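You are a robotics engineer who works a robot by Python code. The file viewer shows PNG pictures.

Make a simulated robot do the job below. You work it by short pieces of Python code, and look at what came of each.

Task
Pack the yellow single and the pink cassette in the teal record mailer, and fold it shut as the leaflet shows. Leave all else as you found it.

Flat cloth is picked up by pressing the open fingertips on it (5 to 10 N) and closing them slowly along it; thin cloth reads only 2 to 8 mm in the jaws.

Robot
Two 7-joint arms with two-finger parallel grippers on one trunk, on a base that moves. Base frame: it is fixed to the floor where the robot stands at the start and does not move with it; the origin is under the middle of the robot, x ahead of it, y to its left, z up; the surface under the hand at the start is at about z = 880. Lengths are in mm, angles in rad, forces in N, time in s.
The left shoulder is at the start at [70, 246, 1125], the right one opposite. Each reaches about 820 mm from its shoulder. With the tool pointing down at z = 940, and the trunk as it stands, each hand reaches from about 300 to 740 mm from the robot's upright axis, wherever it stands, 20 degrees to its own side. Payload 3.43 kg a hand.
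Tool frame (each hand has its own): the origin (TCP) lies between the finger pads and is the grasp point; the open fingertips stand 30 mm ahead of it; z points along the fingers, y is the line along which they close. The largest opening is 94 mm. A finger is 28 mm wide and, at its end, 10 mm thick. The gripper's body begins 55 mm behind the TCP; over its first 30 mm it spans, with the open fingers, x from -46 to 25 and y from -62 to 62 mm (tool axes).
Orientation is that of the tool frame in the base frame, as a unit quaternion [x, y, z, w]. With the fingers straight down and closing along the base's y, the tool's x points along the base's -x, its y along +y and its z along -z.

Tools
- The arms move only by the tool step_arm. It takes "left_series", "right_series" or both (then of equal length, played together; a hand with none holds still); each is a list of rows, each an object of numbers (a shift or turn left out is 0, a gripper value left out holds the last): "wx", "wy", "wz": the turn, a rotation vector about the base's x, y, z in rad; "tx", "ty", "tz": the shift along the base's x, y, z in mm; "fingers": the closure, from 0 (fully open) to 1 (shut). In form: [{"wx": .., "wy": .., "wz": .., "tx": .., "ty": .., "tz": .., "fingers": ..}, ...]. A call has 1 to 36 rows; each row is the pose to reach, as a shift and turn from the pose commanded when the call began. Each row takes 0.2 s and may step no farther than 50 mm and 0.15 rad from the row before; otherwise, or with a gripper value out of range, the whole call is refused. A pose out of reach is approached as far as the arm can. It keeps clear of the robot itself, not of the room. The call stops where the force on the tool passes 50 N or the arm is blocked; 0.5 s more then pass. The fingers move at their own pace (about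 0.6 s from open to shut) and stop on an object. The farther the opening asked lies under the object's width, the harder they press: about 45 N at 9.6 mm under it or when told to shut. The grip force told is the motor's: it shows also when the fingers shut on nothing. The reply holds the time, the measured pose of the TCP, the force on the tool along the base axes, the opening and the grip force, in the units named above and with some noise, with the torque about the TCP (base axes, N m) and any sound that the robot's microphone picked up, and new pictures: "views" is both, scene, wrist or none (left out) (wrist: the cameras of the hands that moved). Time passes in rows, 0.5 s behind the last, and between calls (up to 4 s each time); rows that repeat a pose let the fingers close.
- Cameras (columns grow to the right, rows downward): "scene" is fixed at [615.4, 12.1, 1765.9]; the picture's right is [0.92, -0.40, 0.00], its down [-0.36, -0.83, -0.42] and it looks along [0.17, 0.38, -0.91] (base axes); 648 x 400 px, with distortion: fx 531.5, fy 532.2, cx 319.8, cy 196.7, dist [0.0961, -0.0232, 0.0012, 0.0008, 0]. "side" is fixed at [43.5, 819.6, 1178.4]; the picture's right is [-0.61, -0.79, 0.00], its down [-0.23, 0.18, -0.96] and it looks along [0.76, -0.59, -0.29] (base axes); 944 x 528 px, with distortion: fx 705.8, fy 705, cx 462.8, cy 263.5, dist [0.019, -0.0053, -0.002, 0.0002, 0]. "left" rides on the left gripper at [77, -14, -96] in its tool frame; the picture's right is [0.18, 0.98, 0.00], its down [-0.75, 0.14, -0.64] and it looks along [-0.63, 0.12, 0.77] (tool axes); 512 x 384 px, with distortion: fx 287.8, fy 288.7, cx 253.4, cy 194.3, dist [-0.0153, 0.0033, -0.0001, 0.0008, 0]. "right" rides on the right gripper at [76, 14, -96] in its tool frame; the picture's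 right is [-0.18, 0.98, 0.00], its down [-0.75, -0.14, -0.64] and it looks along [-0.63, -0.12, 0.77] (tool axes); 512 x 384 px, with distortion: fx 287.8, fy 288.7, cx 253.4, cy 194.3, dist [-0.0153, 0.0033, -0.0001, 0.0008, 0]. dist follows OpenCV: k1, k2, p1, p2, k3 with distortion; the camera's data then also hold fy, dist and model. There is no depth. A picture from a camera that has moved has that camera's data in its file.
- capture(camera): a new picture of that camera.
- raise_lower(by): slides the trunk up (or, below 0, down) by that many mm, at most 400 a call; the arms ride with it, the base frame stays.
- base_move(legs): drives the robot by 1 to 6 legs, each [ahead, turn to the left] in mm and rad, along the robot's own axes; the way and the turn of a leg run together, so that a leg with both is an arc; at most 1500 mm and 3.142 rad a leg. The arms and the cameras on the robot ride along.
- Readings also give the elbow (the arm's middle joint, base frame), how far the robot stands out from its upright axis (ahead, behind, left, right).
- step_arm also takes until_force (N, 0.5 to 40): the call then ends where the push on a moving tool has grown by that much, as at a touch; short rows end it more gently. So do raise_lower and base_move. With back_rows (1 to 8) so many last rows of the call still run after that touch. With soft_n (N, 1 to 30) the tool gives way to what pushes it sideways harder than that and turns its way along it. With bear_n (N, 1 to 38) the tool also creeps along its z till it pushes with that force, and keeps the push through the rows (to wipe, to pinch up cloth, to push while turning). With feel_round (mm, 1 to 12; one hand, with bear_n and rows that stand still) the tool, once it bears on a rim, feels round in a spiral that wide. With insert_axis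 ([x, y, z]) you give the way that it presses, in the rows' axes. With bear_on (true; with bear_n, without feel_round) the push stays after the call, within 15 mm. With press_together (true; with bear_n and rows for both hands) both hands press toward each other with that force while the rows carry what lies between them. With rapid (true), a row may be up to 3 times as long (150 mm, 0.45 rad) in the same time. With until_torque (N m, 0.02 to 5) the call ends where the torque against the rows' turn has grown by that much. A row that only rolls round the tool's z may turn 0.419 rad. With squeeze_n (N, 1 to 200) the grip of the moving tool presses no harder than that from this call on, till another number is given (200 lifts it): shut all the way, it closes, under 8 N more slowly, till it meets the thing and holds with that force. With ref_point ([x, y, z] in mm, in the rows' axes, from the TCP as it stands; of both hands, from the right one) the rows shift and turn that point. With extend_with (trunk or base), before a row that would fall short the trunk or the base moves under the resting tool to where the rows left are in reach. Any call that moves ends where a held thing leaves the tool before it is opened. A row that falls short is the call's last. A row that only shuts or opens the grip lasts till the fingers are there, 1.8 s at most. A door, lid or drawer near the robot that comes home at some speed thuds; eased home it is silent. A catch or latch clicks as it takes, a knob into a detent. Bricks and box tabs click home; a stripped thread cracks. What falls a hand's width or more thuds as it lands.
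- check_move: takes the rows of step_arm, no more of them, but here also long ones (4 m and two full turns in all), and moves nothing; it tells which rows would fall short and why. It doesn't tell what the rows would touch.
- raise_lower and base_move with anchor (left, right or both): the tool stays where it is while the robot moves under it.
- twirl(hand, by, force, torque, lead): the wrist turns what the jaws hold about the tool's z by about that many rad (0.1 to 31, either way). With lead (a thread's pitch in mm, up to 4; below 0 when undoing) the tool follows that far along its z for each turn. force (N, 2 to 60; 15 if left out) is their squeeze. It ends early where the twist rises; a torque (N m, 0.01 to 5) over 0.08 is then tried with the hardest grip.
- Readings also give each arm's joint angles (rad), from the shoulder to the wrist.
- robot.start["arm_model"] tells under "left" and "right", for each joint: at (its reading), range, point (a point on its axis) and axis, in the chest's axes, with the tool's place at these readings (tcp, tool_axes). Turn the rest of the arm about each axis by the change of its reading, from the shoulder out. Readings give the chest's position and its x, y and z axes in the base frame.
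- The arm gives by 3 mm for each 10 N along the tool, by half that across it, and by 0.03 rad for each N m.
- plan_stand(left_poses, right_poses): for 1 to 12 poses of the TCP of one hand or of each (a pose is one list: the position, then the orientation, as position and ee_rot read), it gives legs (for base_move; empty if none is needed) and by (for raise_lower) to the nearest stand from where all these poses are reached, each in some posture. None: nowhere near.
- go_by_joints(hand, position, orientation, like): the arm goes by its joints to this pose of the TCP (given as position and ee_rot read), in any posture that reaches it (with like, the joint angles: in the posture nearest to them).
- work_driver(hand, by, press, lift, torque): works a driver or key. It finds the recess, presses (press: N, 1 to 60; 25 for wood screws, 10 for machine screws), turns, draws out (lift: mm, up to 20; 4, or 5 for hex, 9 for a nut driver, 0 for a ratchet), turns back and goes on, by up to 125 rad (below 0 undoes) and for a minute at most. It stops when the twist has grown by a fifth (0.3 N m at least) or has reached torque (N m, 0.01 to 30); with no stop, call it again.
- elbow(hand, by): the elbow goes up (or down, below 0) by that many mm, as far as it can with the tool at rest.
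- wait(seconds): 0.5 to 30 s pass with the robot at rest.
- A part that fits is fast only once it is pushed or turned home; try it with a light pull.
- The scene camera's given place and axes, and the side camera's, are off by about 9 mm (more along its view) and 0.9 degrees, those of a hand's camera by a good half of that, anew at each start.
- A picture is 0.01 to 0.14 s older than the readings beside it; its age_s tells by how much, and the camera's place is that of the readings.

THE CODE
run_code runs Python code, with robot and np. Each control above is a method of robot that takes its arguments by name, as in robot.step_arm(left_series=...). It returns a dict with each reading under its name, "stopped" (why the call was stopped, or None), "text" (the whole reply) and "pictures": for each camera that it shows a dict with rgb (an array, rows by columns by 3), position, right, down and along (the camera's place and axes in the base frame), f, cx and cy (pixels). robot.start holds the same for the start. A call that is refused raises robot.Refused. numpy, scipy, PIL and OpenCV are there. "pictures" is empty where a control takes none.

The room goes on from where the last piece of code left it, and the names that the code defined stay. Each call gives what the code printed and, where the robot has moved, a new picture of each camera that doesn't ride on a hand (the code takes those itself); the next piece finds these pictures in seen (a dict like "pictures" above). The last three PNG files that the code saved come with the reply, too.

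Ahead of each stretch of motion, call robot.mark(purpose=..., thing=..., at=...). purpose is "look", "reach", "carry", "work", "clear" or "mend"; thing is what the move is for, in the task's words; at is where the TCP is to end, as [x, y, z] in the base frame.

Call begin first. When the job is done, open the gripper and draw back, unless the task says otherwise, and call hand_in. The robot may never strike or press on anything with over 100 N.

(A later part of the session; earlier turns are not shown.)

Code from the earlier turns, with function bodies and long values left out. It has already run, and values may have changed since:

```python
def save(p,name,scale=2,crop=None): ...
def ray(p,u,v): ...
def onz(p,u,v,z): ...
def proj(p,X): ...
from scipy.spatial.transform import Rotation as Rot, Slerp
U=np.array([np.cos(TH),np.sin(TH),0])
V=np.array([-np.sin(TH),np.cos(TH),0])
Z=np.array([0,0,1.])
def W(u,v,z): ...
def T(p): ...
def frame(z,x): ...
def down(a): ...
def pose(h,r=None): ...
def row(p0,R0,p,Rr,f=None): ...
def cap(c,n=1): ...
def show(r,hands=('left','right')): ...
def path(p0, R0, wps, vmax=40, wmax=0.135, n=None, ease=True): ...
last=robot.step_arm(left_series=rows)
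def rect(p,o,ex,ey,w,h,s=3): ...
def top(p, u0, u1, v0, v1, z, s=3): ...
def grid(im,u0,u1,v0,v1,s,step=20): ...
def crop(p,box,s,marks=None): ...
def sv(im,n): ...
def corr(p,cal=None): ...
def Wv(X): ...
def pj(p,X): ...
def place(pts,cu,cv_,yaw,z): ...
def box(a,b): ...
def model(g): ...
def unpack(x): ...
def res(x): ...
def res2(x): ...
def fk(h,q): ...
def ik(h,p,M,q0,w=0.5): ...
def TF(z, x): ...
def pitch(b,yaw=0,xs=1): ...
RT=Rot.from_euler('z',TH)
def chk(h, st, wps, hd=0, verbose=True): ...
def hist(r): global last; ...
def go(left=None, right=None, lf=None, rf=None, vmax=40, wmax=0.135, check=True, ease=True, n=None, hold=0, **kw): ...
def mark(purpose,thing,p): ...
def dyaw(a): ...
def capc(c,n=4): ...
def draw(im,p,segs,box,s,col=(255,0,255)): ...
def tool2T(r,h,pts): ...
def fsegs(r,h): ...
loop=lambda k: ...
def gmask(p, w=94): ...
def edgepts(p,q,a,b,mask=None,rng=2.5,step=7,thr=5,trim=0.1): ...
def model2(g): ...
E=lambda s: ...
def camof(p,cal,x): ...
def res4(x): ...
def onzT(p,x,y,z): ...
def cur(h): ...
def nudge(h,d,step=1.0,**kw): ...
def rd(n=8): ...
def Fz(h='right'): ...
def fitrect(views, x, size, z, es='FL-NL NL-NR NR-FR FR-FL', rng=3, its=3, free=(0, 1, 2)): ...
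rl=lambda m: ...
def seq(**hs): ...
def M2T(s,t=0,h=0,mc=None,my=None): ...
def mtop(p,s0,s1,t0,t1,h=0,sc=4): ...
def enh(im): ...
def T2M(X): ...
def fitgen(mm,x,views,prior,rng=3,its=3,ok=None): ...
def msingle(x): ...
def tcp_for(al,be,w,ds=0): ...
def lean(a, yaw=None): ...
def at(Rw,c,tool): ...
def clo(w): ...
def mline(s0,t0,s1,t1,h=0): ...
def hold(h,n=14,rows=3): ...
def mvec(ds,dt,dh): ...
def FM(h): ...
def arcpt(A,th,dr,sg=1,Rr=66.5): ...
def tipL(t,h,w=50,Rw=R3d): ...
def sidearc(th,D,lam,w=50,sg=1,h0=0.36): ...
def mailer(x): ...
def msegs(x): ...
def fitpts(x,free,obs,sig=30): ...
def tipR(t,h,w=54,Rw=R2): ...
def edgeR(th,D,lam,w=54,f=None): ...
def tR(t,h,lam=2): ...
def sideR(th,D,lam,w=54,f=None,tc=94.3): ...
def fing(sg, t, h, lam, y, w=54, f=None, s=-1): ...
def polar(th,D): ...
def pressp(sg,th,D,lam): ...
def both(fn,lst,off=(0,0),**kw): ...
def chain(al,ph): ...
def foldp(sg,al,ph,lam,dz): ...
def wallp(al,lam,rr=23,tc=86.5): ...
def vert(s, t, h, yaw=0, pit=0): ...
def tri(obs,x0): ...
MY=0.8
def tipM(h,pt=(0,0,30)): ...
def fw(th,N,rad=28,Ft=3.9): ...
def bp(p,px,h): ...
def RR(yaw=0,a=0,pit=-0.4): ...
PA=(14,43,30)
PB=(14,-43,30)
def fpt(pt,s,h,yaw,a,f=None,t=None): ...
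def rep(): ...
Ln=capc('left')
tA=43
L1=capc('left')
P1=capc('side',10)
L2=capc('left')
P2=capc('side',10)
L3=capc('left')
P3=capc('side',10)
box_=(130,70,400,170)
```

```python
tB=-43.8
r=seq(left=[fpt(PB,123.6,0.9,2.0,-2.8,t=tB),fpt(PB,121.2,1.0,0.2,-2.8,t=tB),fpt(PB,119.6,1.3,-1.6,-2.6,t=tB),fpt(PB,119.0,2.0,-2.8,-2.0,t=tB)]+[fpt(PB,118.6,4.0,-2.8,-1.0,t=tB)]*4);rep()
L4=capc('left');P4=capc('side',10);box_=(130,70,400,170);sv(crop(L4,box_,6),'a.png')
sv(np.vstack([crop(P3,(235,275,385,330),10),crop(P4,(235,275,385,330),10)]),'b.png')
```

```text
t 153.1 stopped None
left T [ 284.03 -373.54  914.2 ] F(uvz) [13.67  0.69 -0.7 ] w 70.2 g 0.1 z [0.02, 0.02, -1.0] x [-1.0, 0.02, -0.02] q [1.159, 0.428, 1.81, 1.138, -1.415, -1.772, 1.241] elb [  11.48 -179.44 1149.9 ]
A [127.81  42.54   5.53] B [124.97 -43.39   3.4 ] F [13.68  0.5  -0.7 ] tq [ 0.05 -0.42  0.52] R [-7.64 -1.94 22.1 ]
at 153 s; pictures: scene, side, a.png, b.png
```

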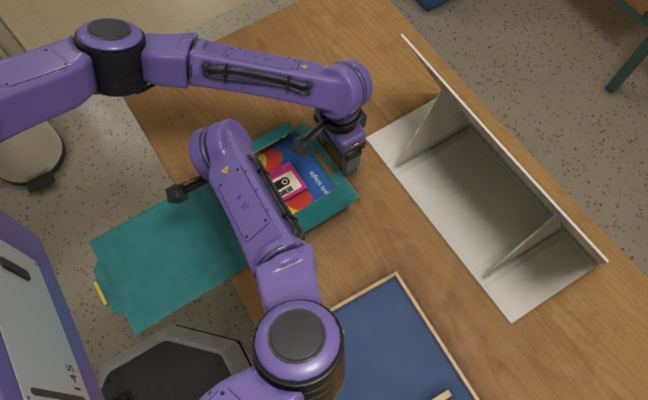

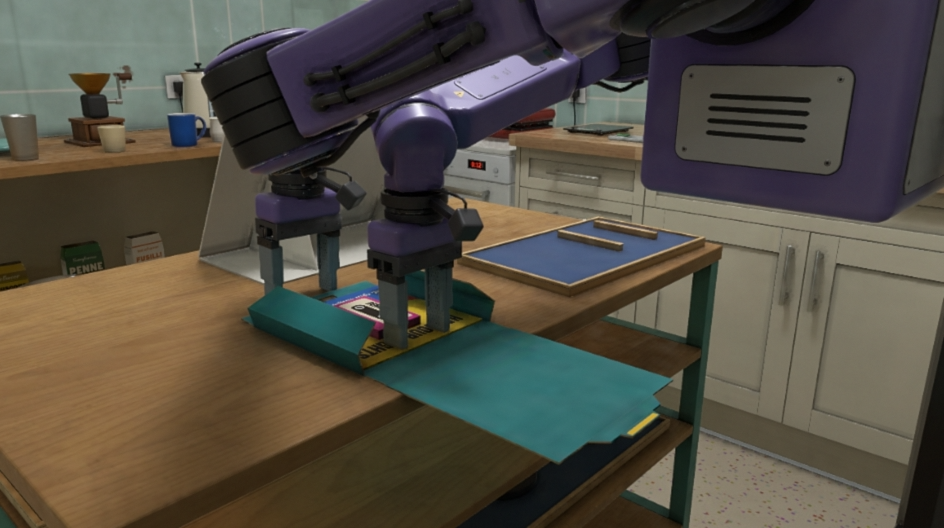

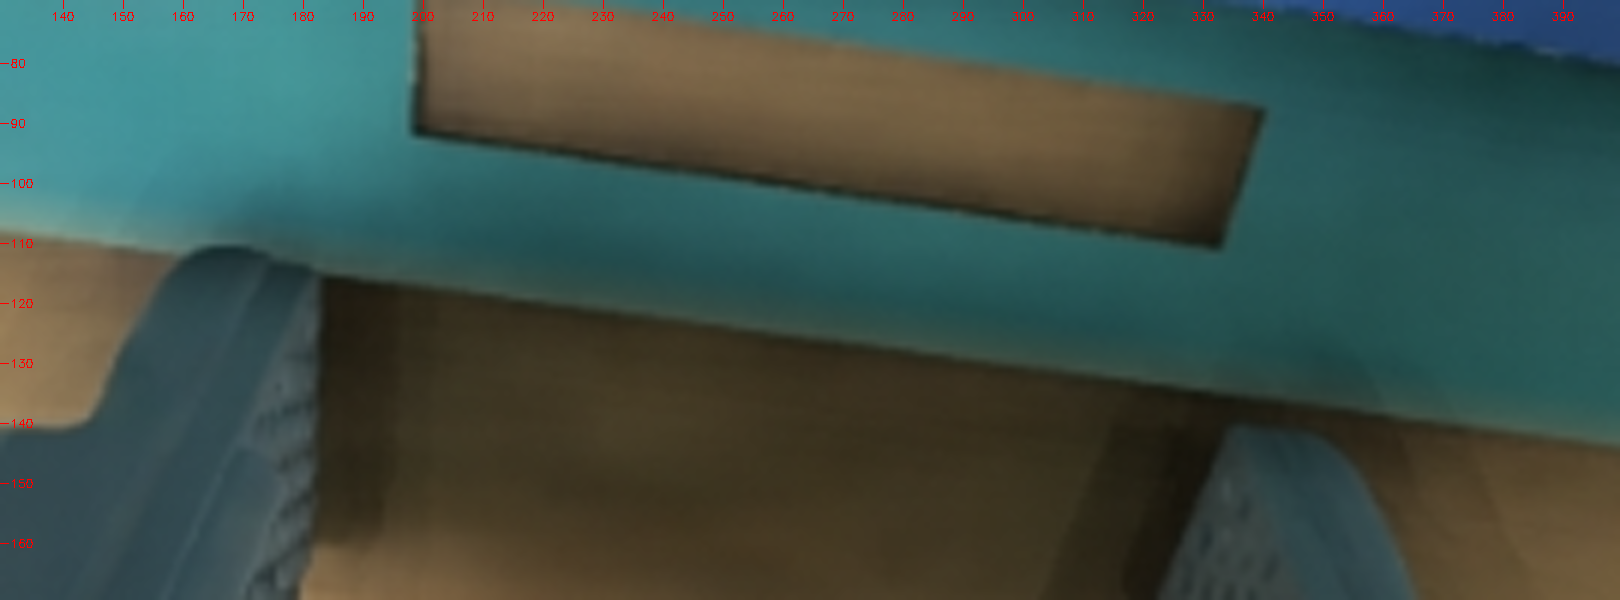

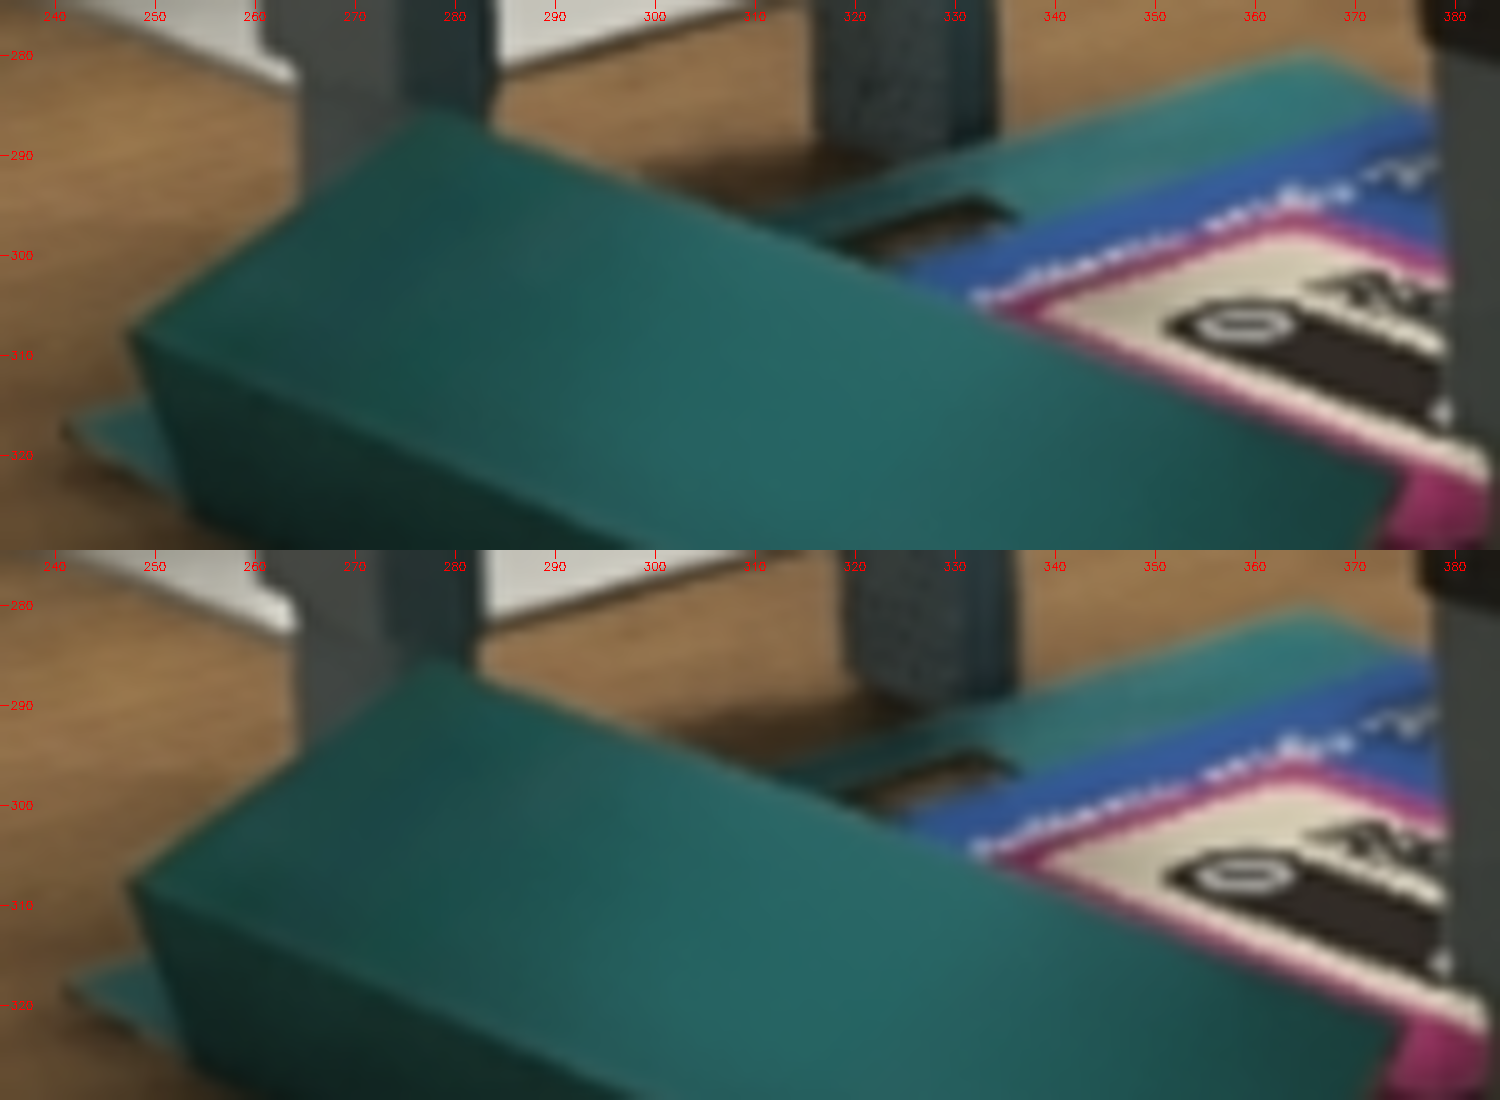

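```python
r=seq(left=[fpt(PB,118.6,5.0,-2.8,0.5,t=tB),fpt(PB,118.5,6.2,-2.8,2.2,t=tB)]+[fpt(PB,118.4,7.3,-2.8,3.8,t=tB)]*4);rep()
L5=capc('left');P5=capc('side',10);box_=(130,70,400,170);sv(crop(L5,box_,6),'a.png')
sv(np.vstack([crop(P4,(235,275,385,330),10),crop(P5,(235,275,385,330),10)]),'b.png')
```

```text
t 154.4 stopped None
left T [ 277.75 -371.64  914.2 ] F(uvz) [-0.96 -0.96  1.4 ] w 70.2 g 0.0 z [-0.0, -0.06, -1.0] x [-1.0, 0.03, 0.0] q [1.14, 0.464, 1.841, 1.154, -1.363, -1.733, 1.169] elb [   5.13 -172.77 1143.2 ]
A [121.48  42.1    2.2 ] B [117.43 -43.65   7.36] F [-0.97 -0.95  1.4 ] tq [0.01 0.03 0.04] R [-4.8 -0.8 23.1]
at 154 s; pictures: scene, side, a.png, b.png
```

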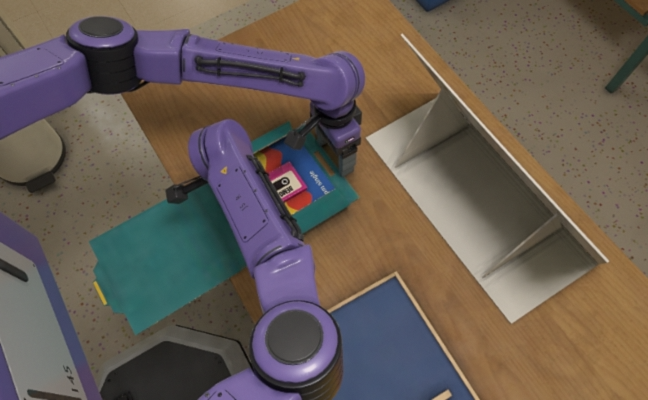

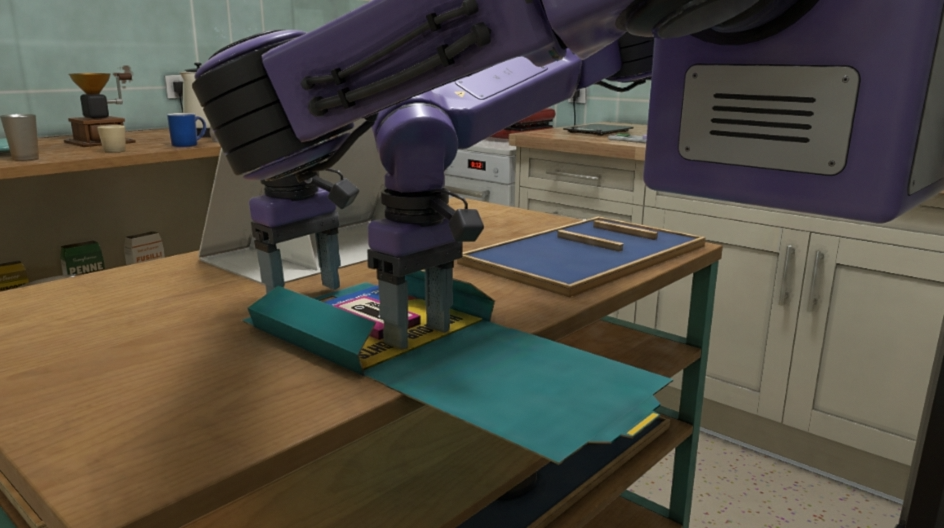

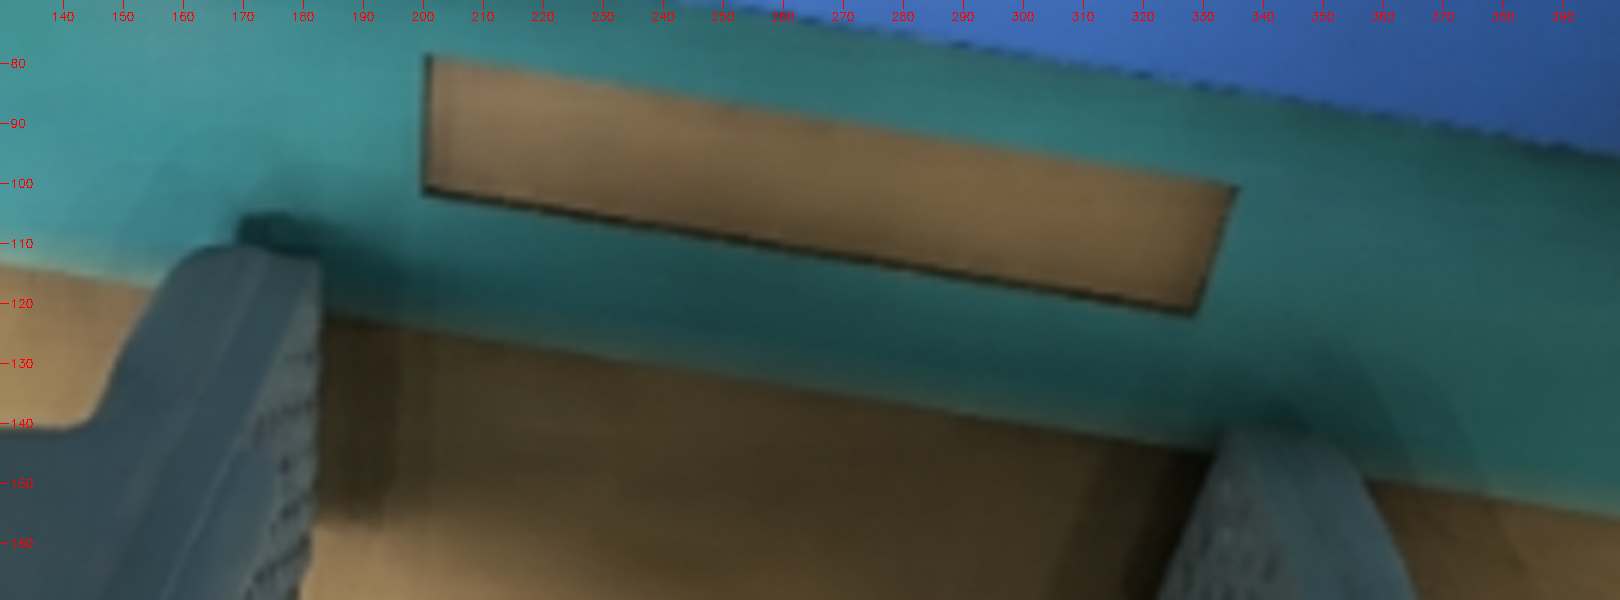

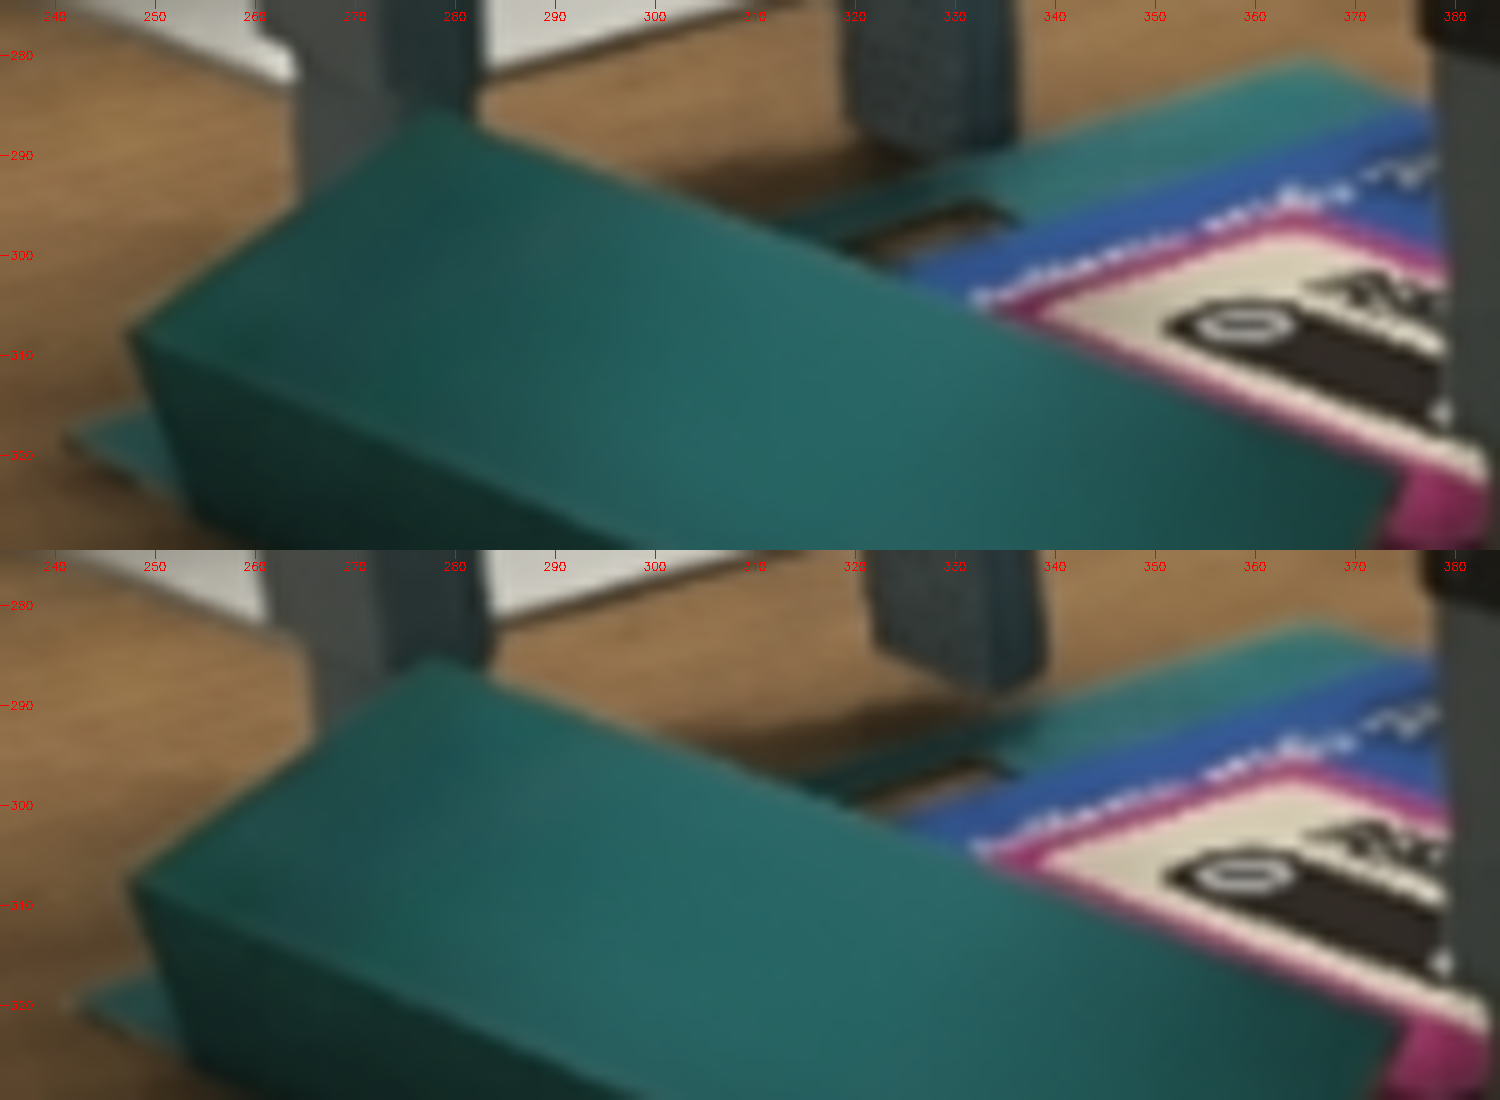

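```python
print('cassette corner',bp(Ln,(378,8),15))
def RP(lam,roll=0,yaw=0):
    # jaws along the mailer, camera on the left; lam>0 leans the body away from the robot
    return Rot.from_euler('z',MY+yaw,degrees=True)*Rot.from_euler('y',lam,degrees=True)*Rot.from_euler('x',-roll,degrees=True)*frame([0,0,-1],[0,1,0])
def pad(s,h,lam,w=76,t=44,f=None,roll=0,yaw=0,x=0): return (*at(RP(lam,roll,yaw),M2T(s,t,h),(x,w/2,30)),f)
mark('mend','front wall of the teal record mailer',pad(128,1,3)[0])
p1=(*at(RR(-8,2),M2T(130,2,14),(0,0,30)),);p2=(*at(RR(-45,0),M2T(110,20,24),(0,0,30)),)
r=go(left=[p1,p2,pad(129.5,20,3)[:2],pad(129.5,5,3.0)[:2]],lf=clo(76),vmax=30)
PP=(0,38,30)
def rp(w=76):
    p,R_=pose('left');M=(RT.inv()*R_).as_matrix()
    print('pad',tipM('left',(0,w/2,30)),'near',tipM('left',(0,-w/2,30)),'lam %.1f roll %.1f'%(np.degrees(np.arcsin(-M[0,2])),np.degrees(np.arcsin(-M[1,2]))),'F',FM('left'),'tq',np.round([np.dot(last['left_torque'],a) for a in(U,V,Z)],2),'R',FM('right'))
rp();L6=capc('left');P6=capc('side',10);save(L6,'a.png',2.5)
sv(np.vstack([crop(P5,(235,275,385,330),10),crop(P6,(235,275,385,330),10)]),'b.png')
```

```text
cassette corner [51.84 32.61 15.  ]
t 157.8 stopped None
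left T [ 237.68 -328.22  922.9 ] F(uvz) [ 1.59  3.7  15.5 ] w 76.2 g 0.1 z [-0.06, 0.0, -1.0] x [-0.01, 1.0, 0.0] q [1.08, 0.623, 1.901, 1.374, -1.306, -1.908, -0.232] elb [ -17.81 -129.91 1140.1 ]
pad [130.22  44.13  11.14] near [54.36 44.62 15.77] lam 3.5 roll -0.0 F [ 1.64  3.68 15.5 ] tq [-0.12  0.66 -0.02] R [-3.   -2.12 22.2 ]
at 158 s; pictures: scene, side, a.png, b.png
```

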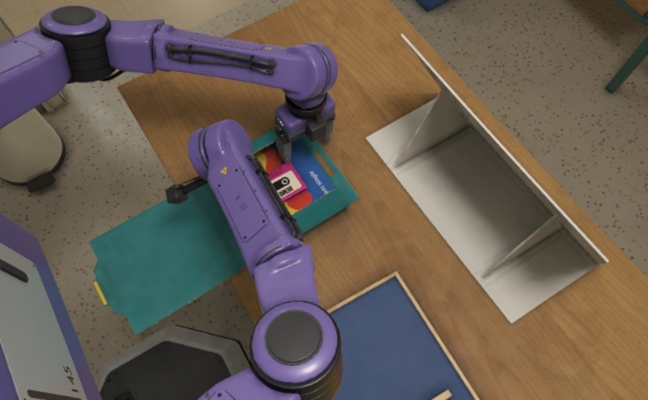

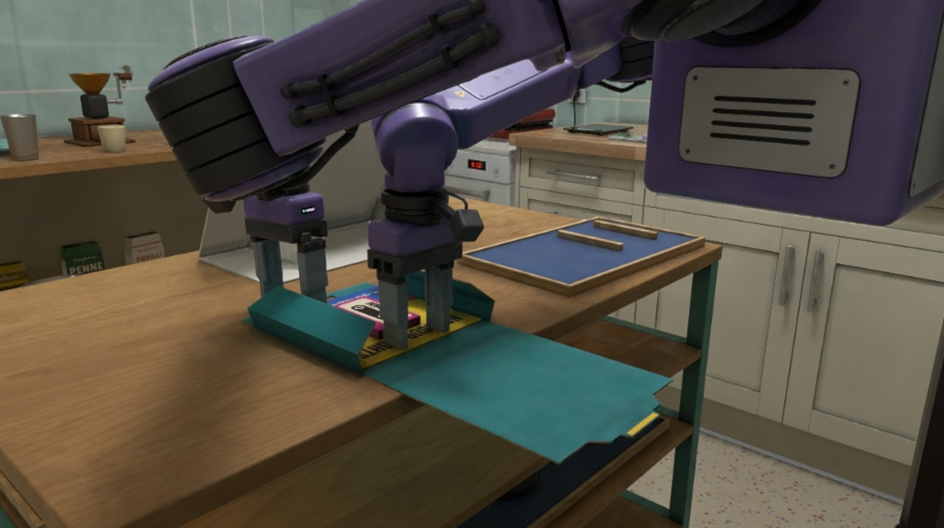

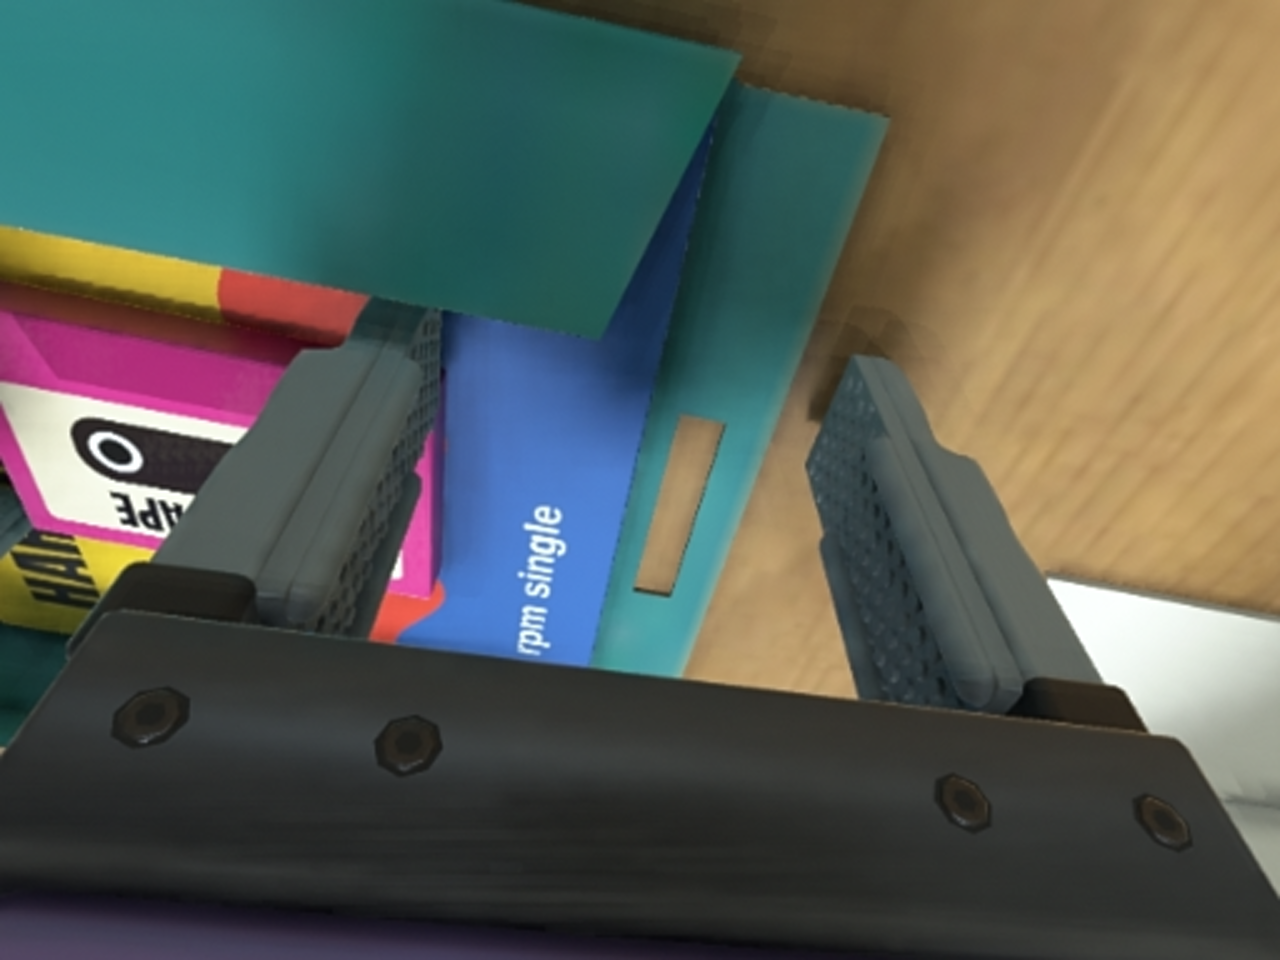

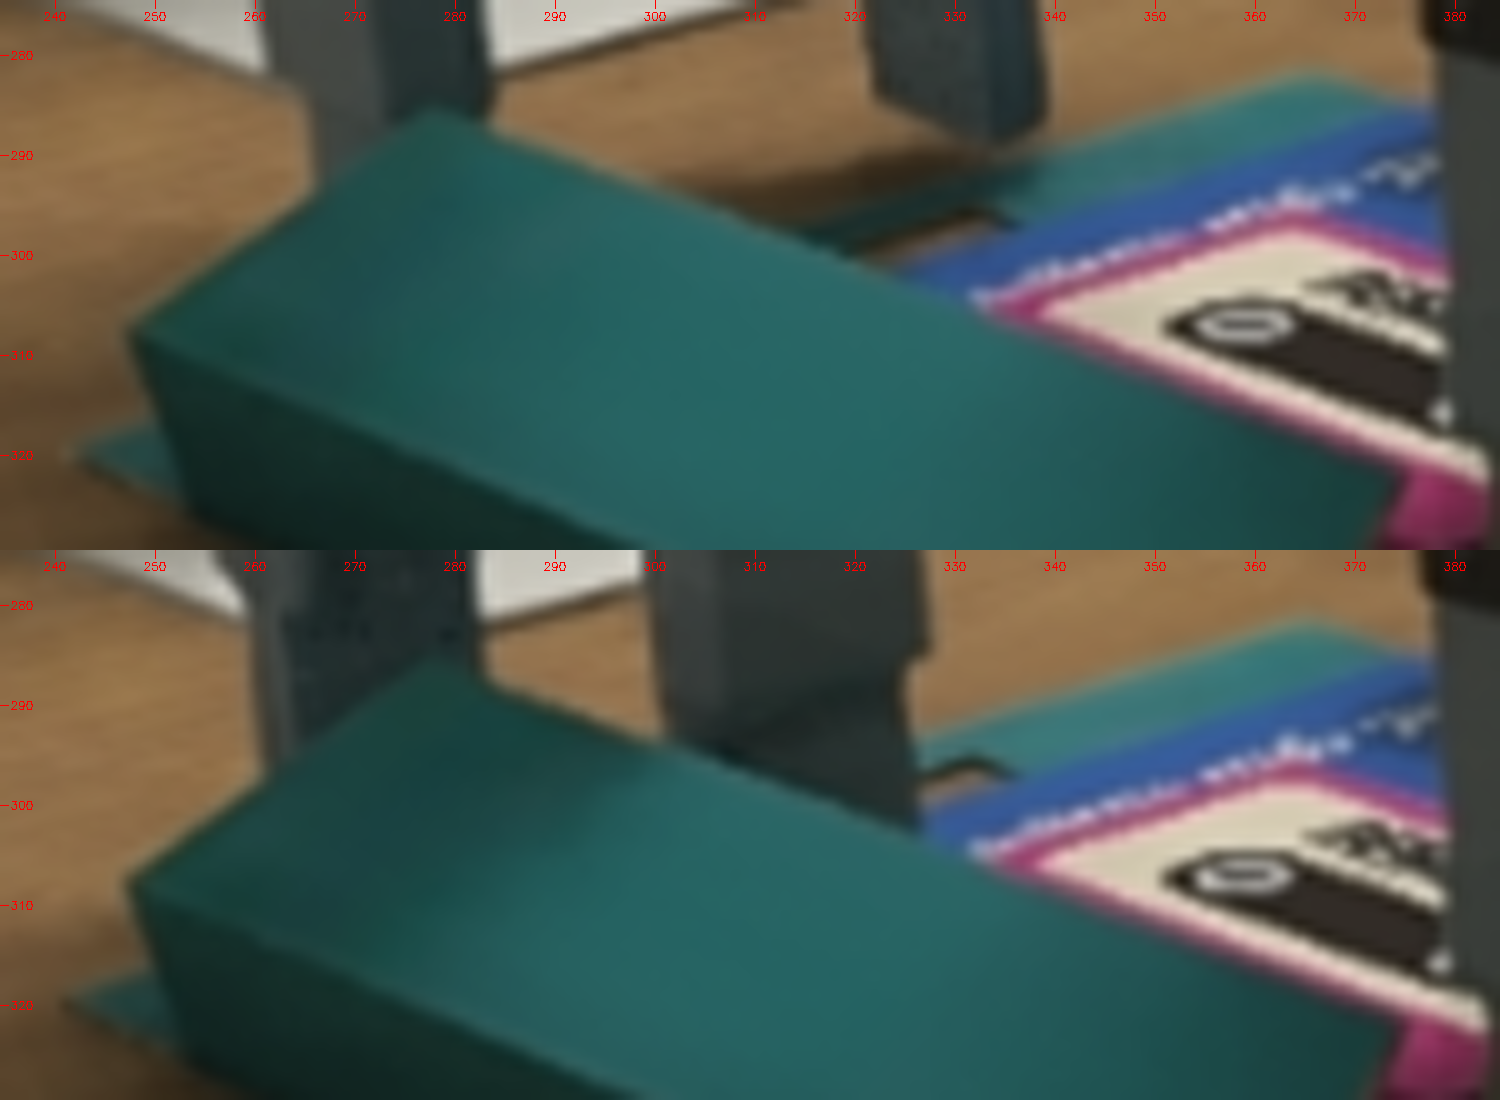

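```python
e=T2M(tri([(L6,(240,135)),(P6,(277.8,285.3))],M2T(84,72,50)));print('flap edge front',e)
k=T2M(tri([(L6,(296.5,22)),(P6,(247.5,307.5))],M2T(95,104,25)));print('kink front',k)
for px in[(0,126),(110,147),(173,238),(15,211)]:print(px,bp(L6,px,15))
print('flap edge pts',[bp(L6,px,e[2]) for px in[(0,90.5),(145,118)]])
print('wall edge',bp(L6,(355.5,47),2),bp(L6,(274,270),2),'slot',bp(L6,(290,169),2),bp(L6,(268,238),2),bp(L6,(272.5,166),2))
```

```text
[ 227.9 -304.1  925. ] [ 0.1 -0.1  0.4 -0.3]
flap edge front [84.7  68.63 45.47]
[ 239.3 -269.6  903.9] [ 0.  -0.   0.1 -0. ]
kink front [ 96.52 102.98  24.4 ]
(0, 126) [-33.75  31.45  15.  ]
(110, 147) [20.57 31.32 15.  ]
(173, 238) [ 52.64 -29.94  15.  ]
(15, 211) [-47.44 -30.65  15.  ]
flap edge pts [array([ 1.75, 67.67, 45.47]), array([51.21, 67.94, 45.47])]
wall edge [125.12  95.87   2.  ] [126.76 -62.77   2.  ] slot [114.47  30.17   2.  ] [114.62 -28.53   2.  ] [104.49  29.93   2.  ]
at 158 s; pictures: none, as the robot has not moved
```

```python
W=90;tP=49.5;f=clo(W)
r=seq(left=[pad(129.5,14,3.3,76,45),pad(129.5,16,3.5,83,tP,clo(83)),pad(129.5,14,3.6,W,tP,f),pad(129.5,6,3.6,W,tP,f),pad(129,1.5,3.6,W,tP,f),pad(128,-0.2,3.6,W,tP,f),pad(125,-0.4,3.6,W,tP,f)]+[pad(122,-0.4,3.6,W,tP,f)]*3)
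rp(W);L7=capc('left');P7=capc('side',10);save(L7,'a.png',2.5)
```

```text
t 160.1 stopped None
left T [ 225.48 -322.77  913.1 ] F(uvz) [6.44 0.41 1.2 ] w 90.4 g 3.2 z [-0.05, 0.01, -1.0] x [-0.01, 1.0, 0.01] q [1.038, 0.668, 1.902, 1.443, -1.342, -1.874, -0.218] elb [ -27.77 -117.22 1136.9 ]
pad [125.28  50.19   1.18] near [35.41 50.1   6.11] lam 3.1 roll -0.3 F [6.45 0.32 1.2 ] tq [-0.04 -0.29  0.04] R [-4.89 -0.69 25.  ]
at 160 s; pictures: scene, side, a.png
```

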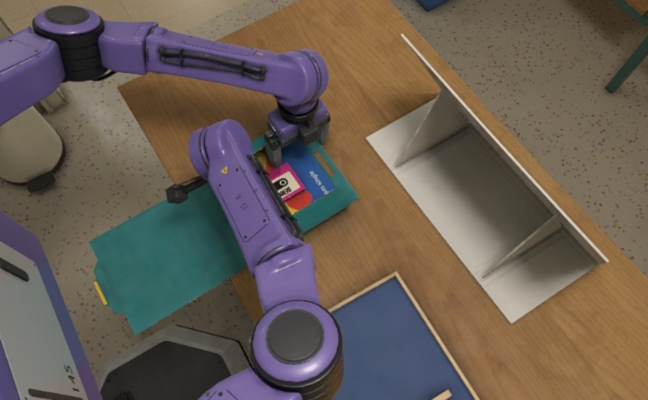

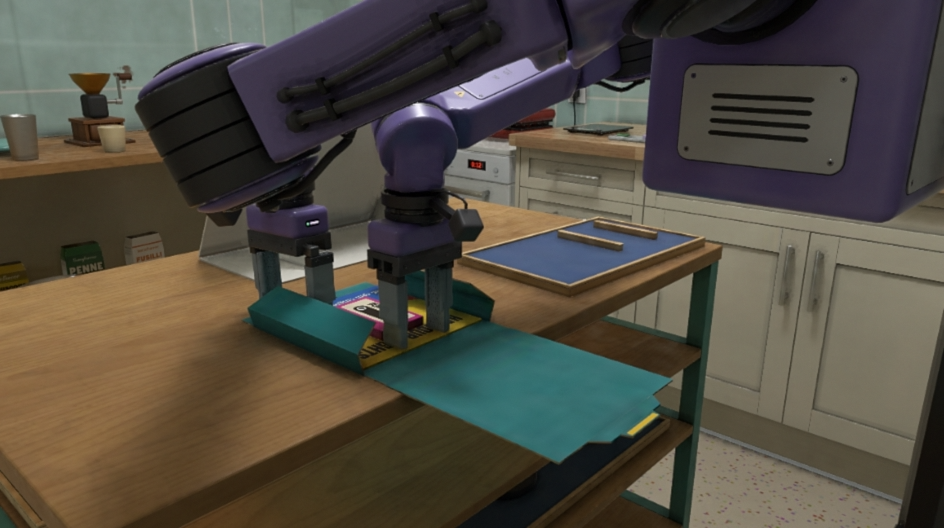

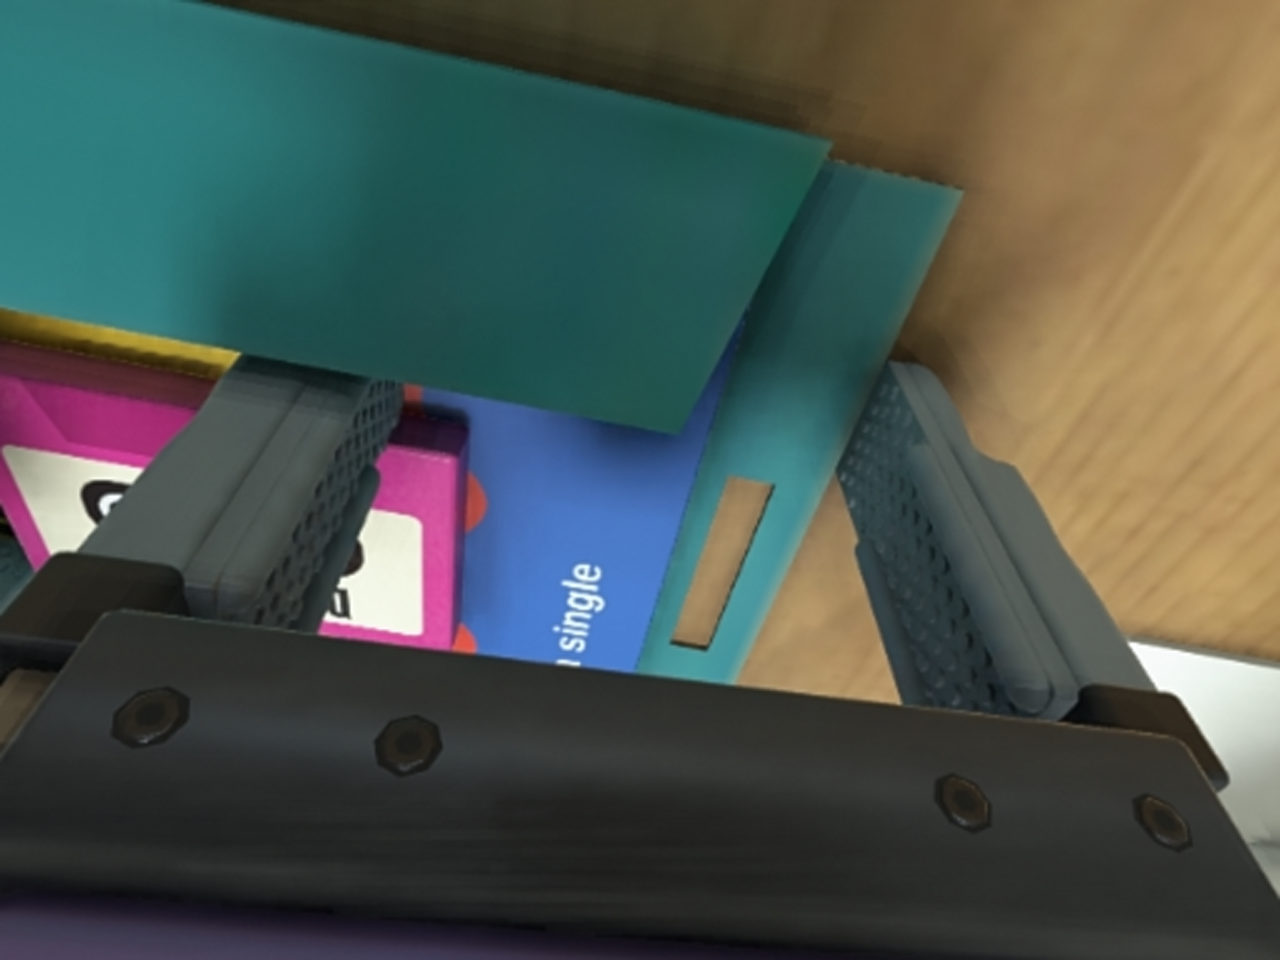

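```python
mark('work','front wall of the teal record mailer',pad(100,20,15,W,tP)[0])
r=seq(left=[pad(121,0.3,3.8,W,tP),pad(120.6,2.0,5.2,W,tP),pad(120.4,3.6,7.2,W,tP)]+[pad(120.2,5.2,9.4,W,tP)]*4)
rp(W);L8=capc('left');P8=capc('side',10)
sv(np.hstack([crop(L7,(270,50,410,280),5),crop(L8,(270,50,410,280),5)]),'a.png')
sv(np.vstack([crop(P7,(235,275,385,330),10),crop(P8,(235,275,385,330),10)]),'b.png')
```

```text
t 161.6 stopped None
left T [ 224.01 -323.75  922.4 ] F(uvz) [0.08 0.49 0.4 ] w 89.4 g 0.0 z [-0.16, 0.0, -0.99] x [-0.01, 1.0, 0.0] q [1.077, 0.62, 1.904, 1.347, -1.196, -2.007, -0.201] elb [ -17.32 -128.67 1138.2 ]
pad [120.14  48.87   6.1 ] near [31.3  49.38 20.46] lam 9.2 roll -0.1 F [0.08 0.49 0.4 ] tq [ 0.02 -0.    0.03] R [-4.99 -2.49 20.4 ]
at 162 s; pictures: scene, side, a.png, b.png
```

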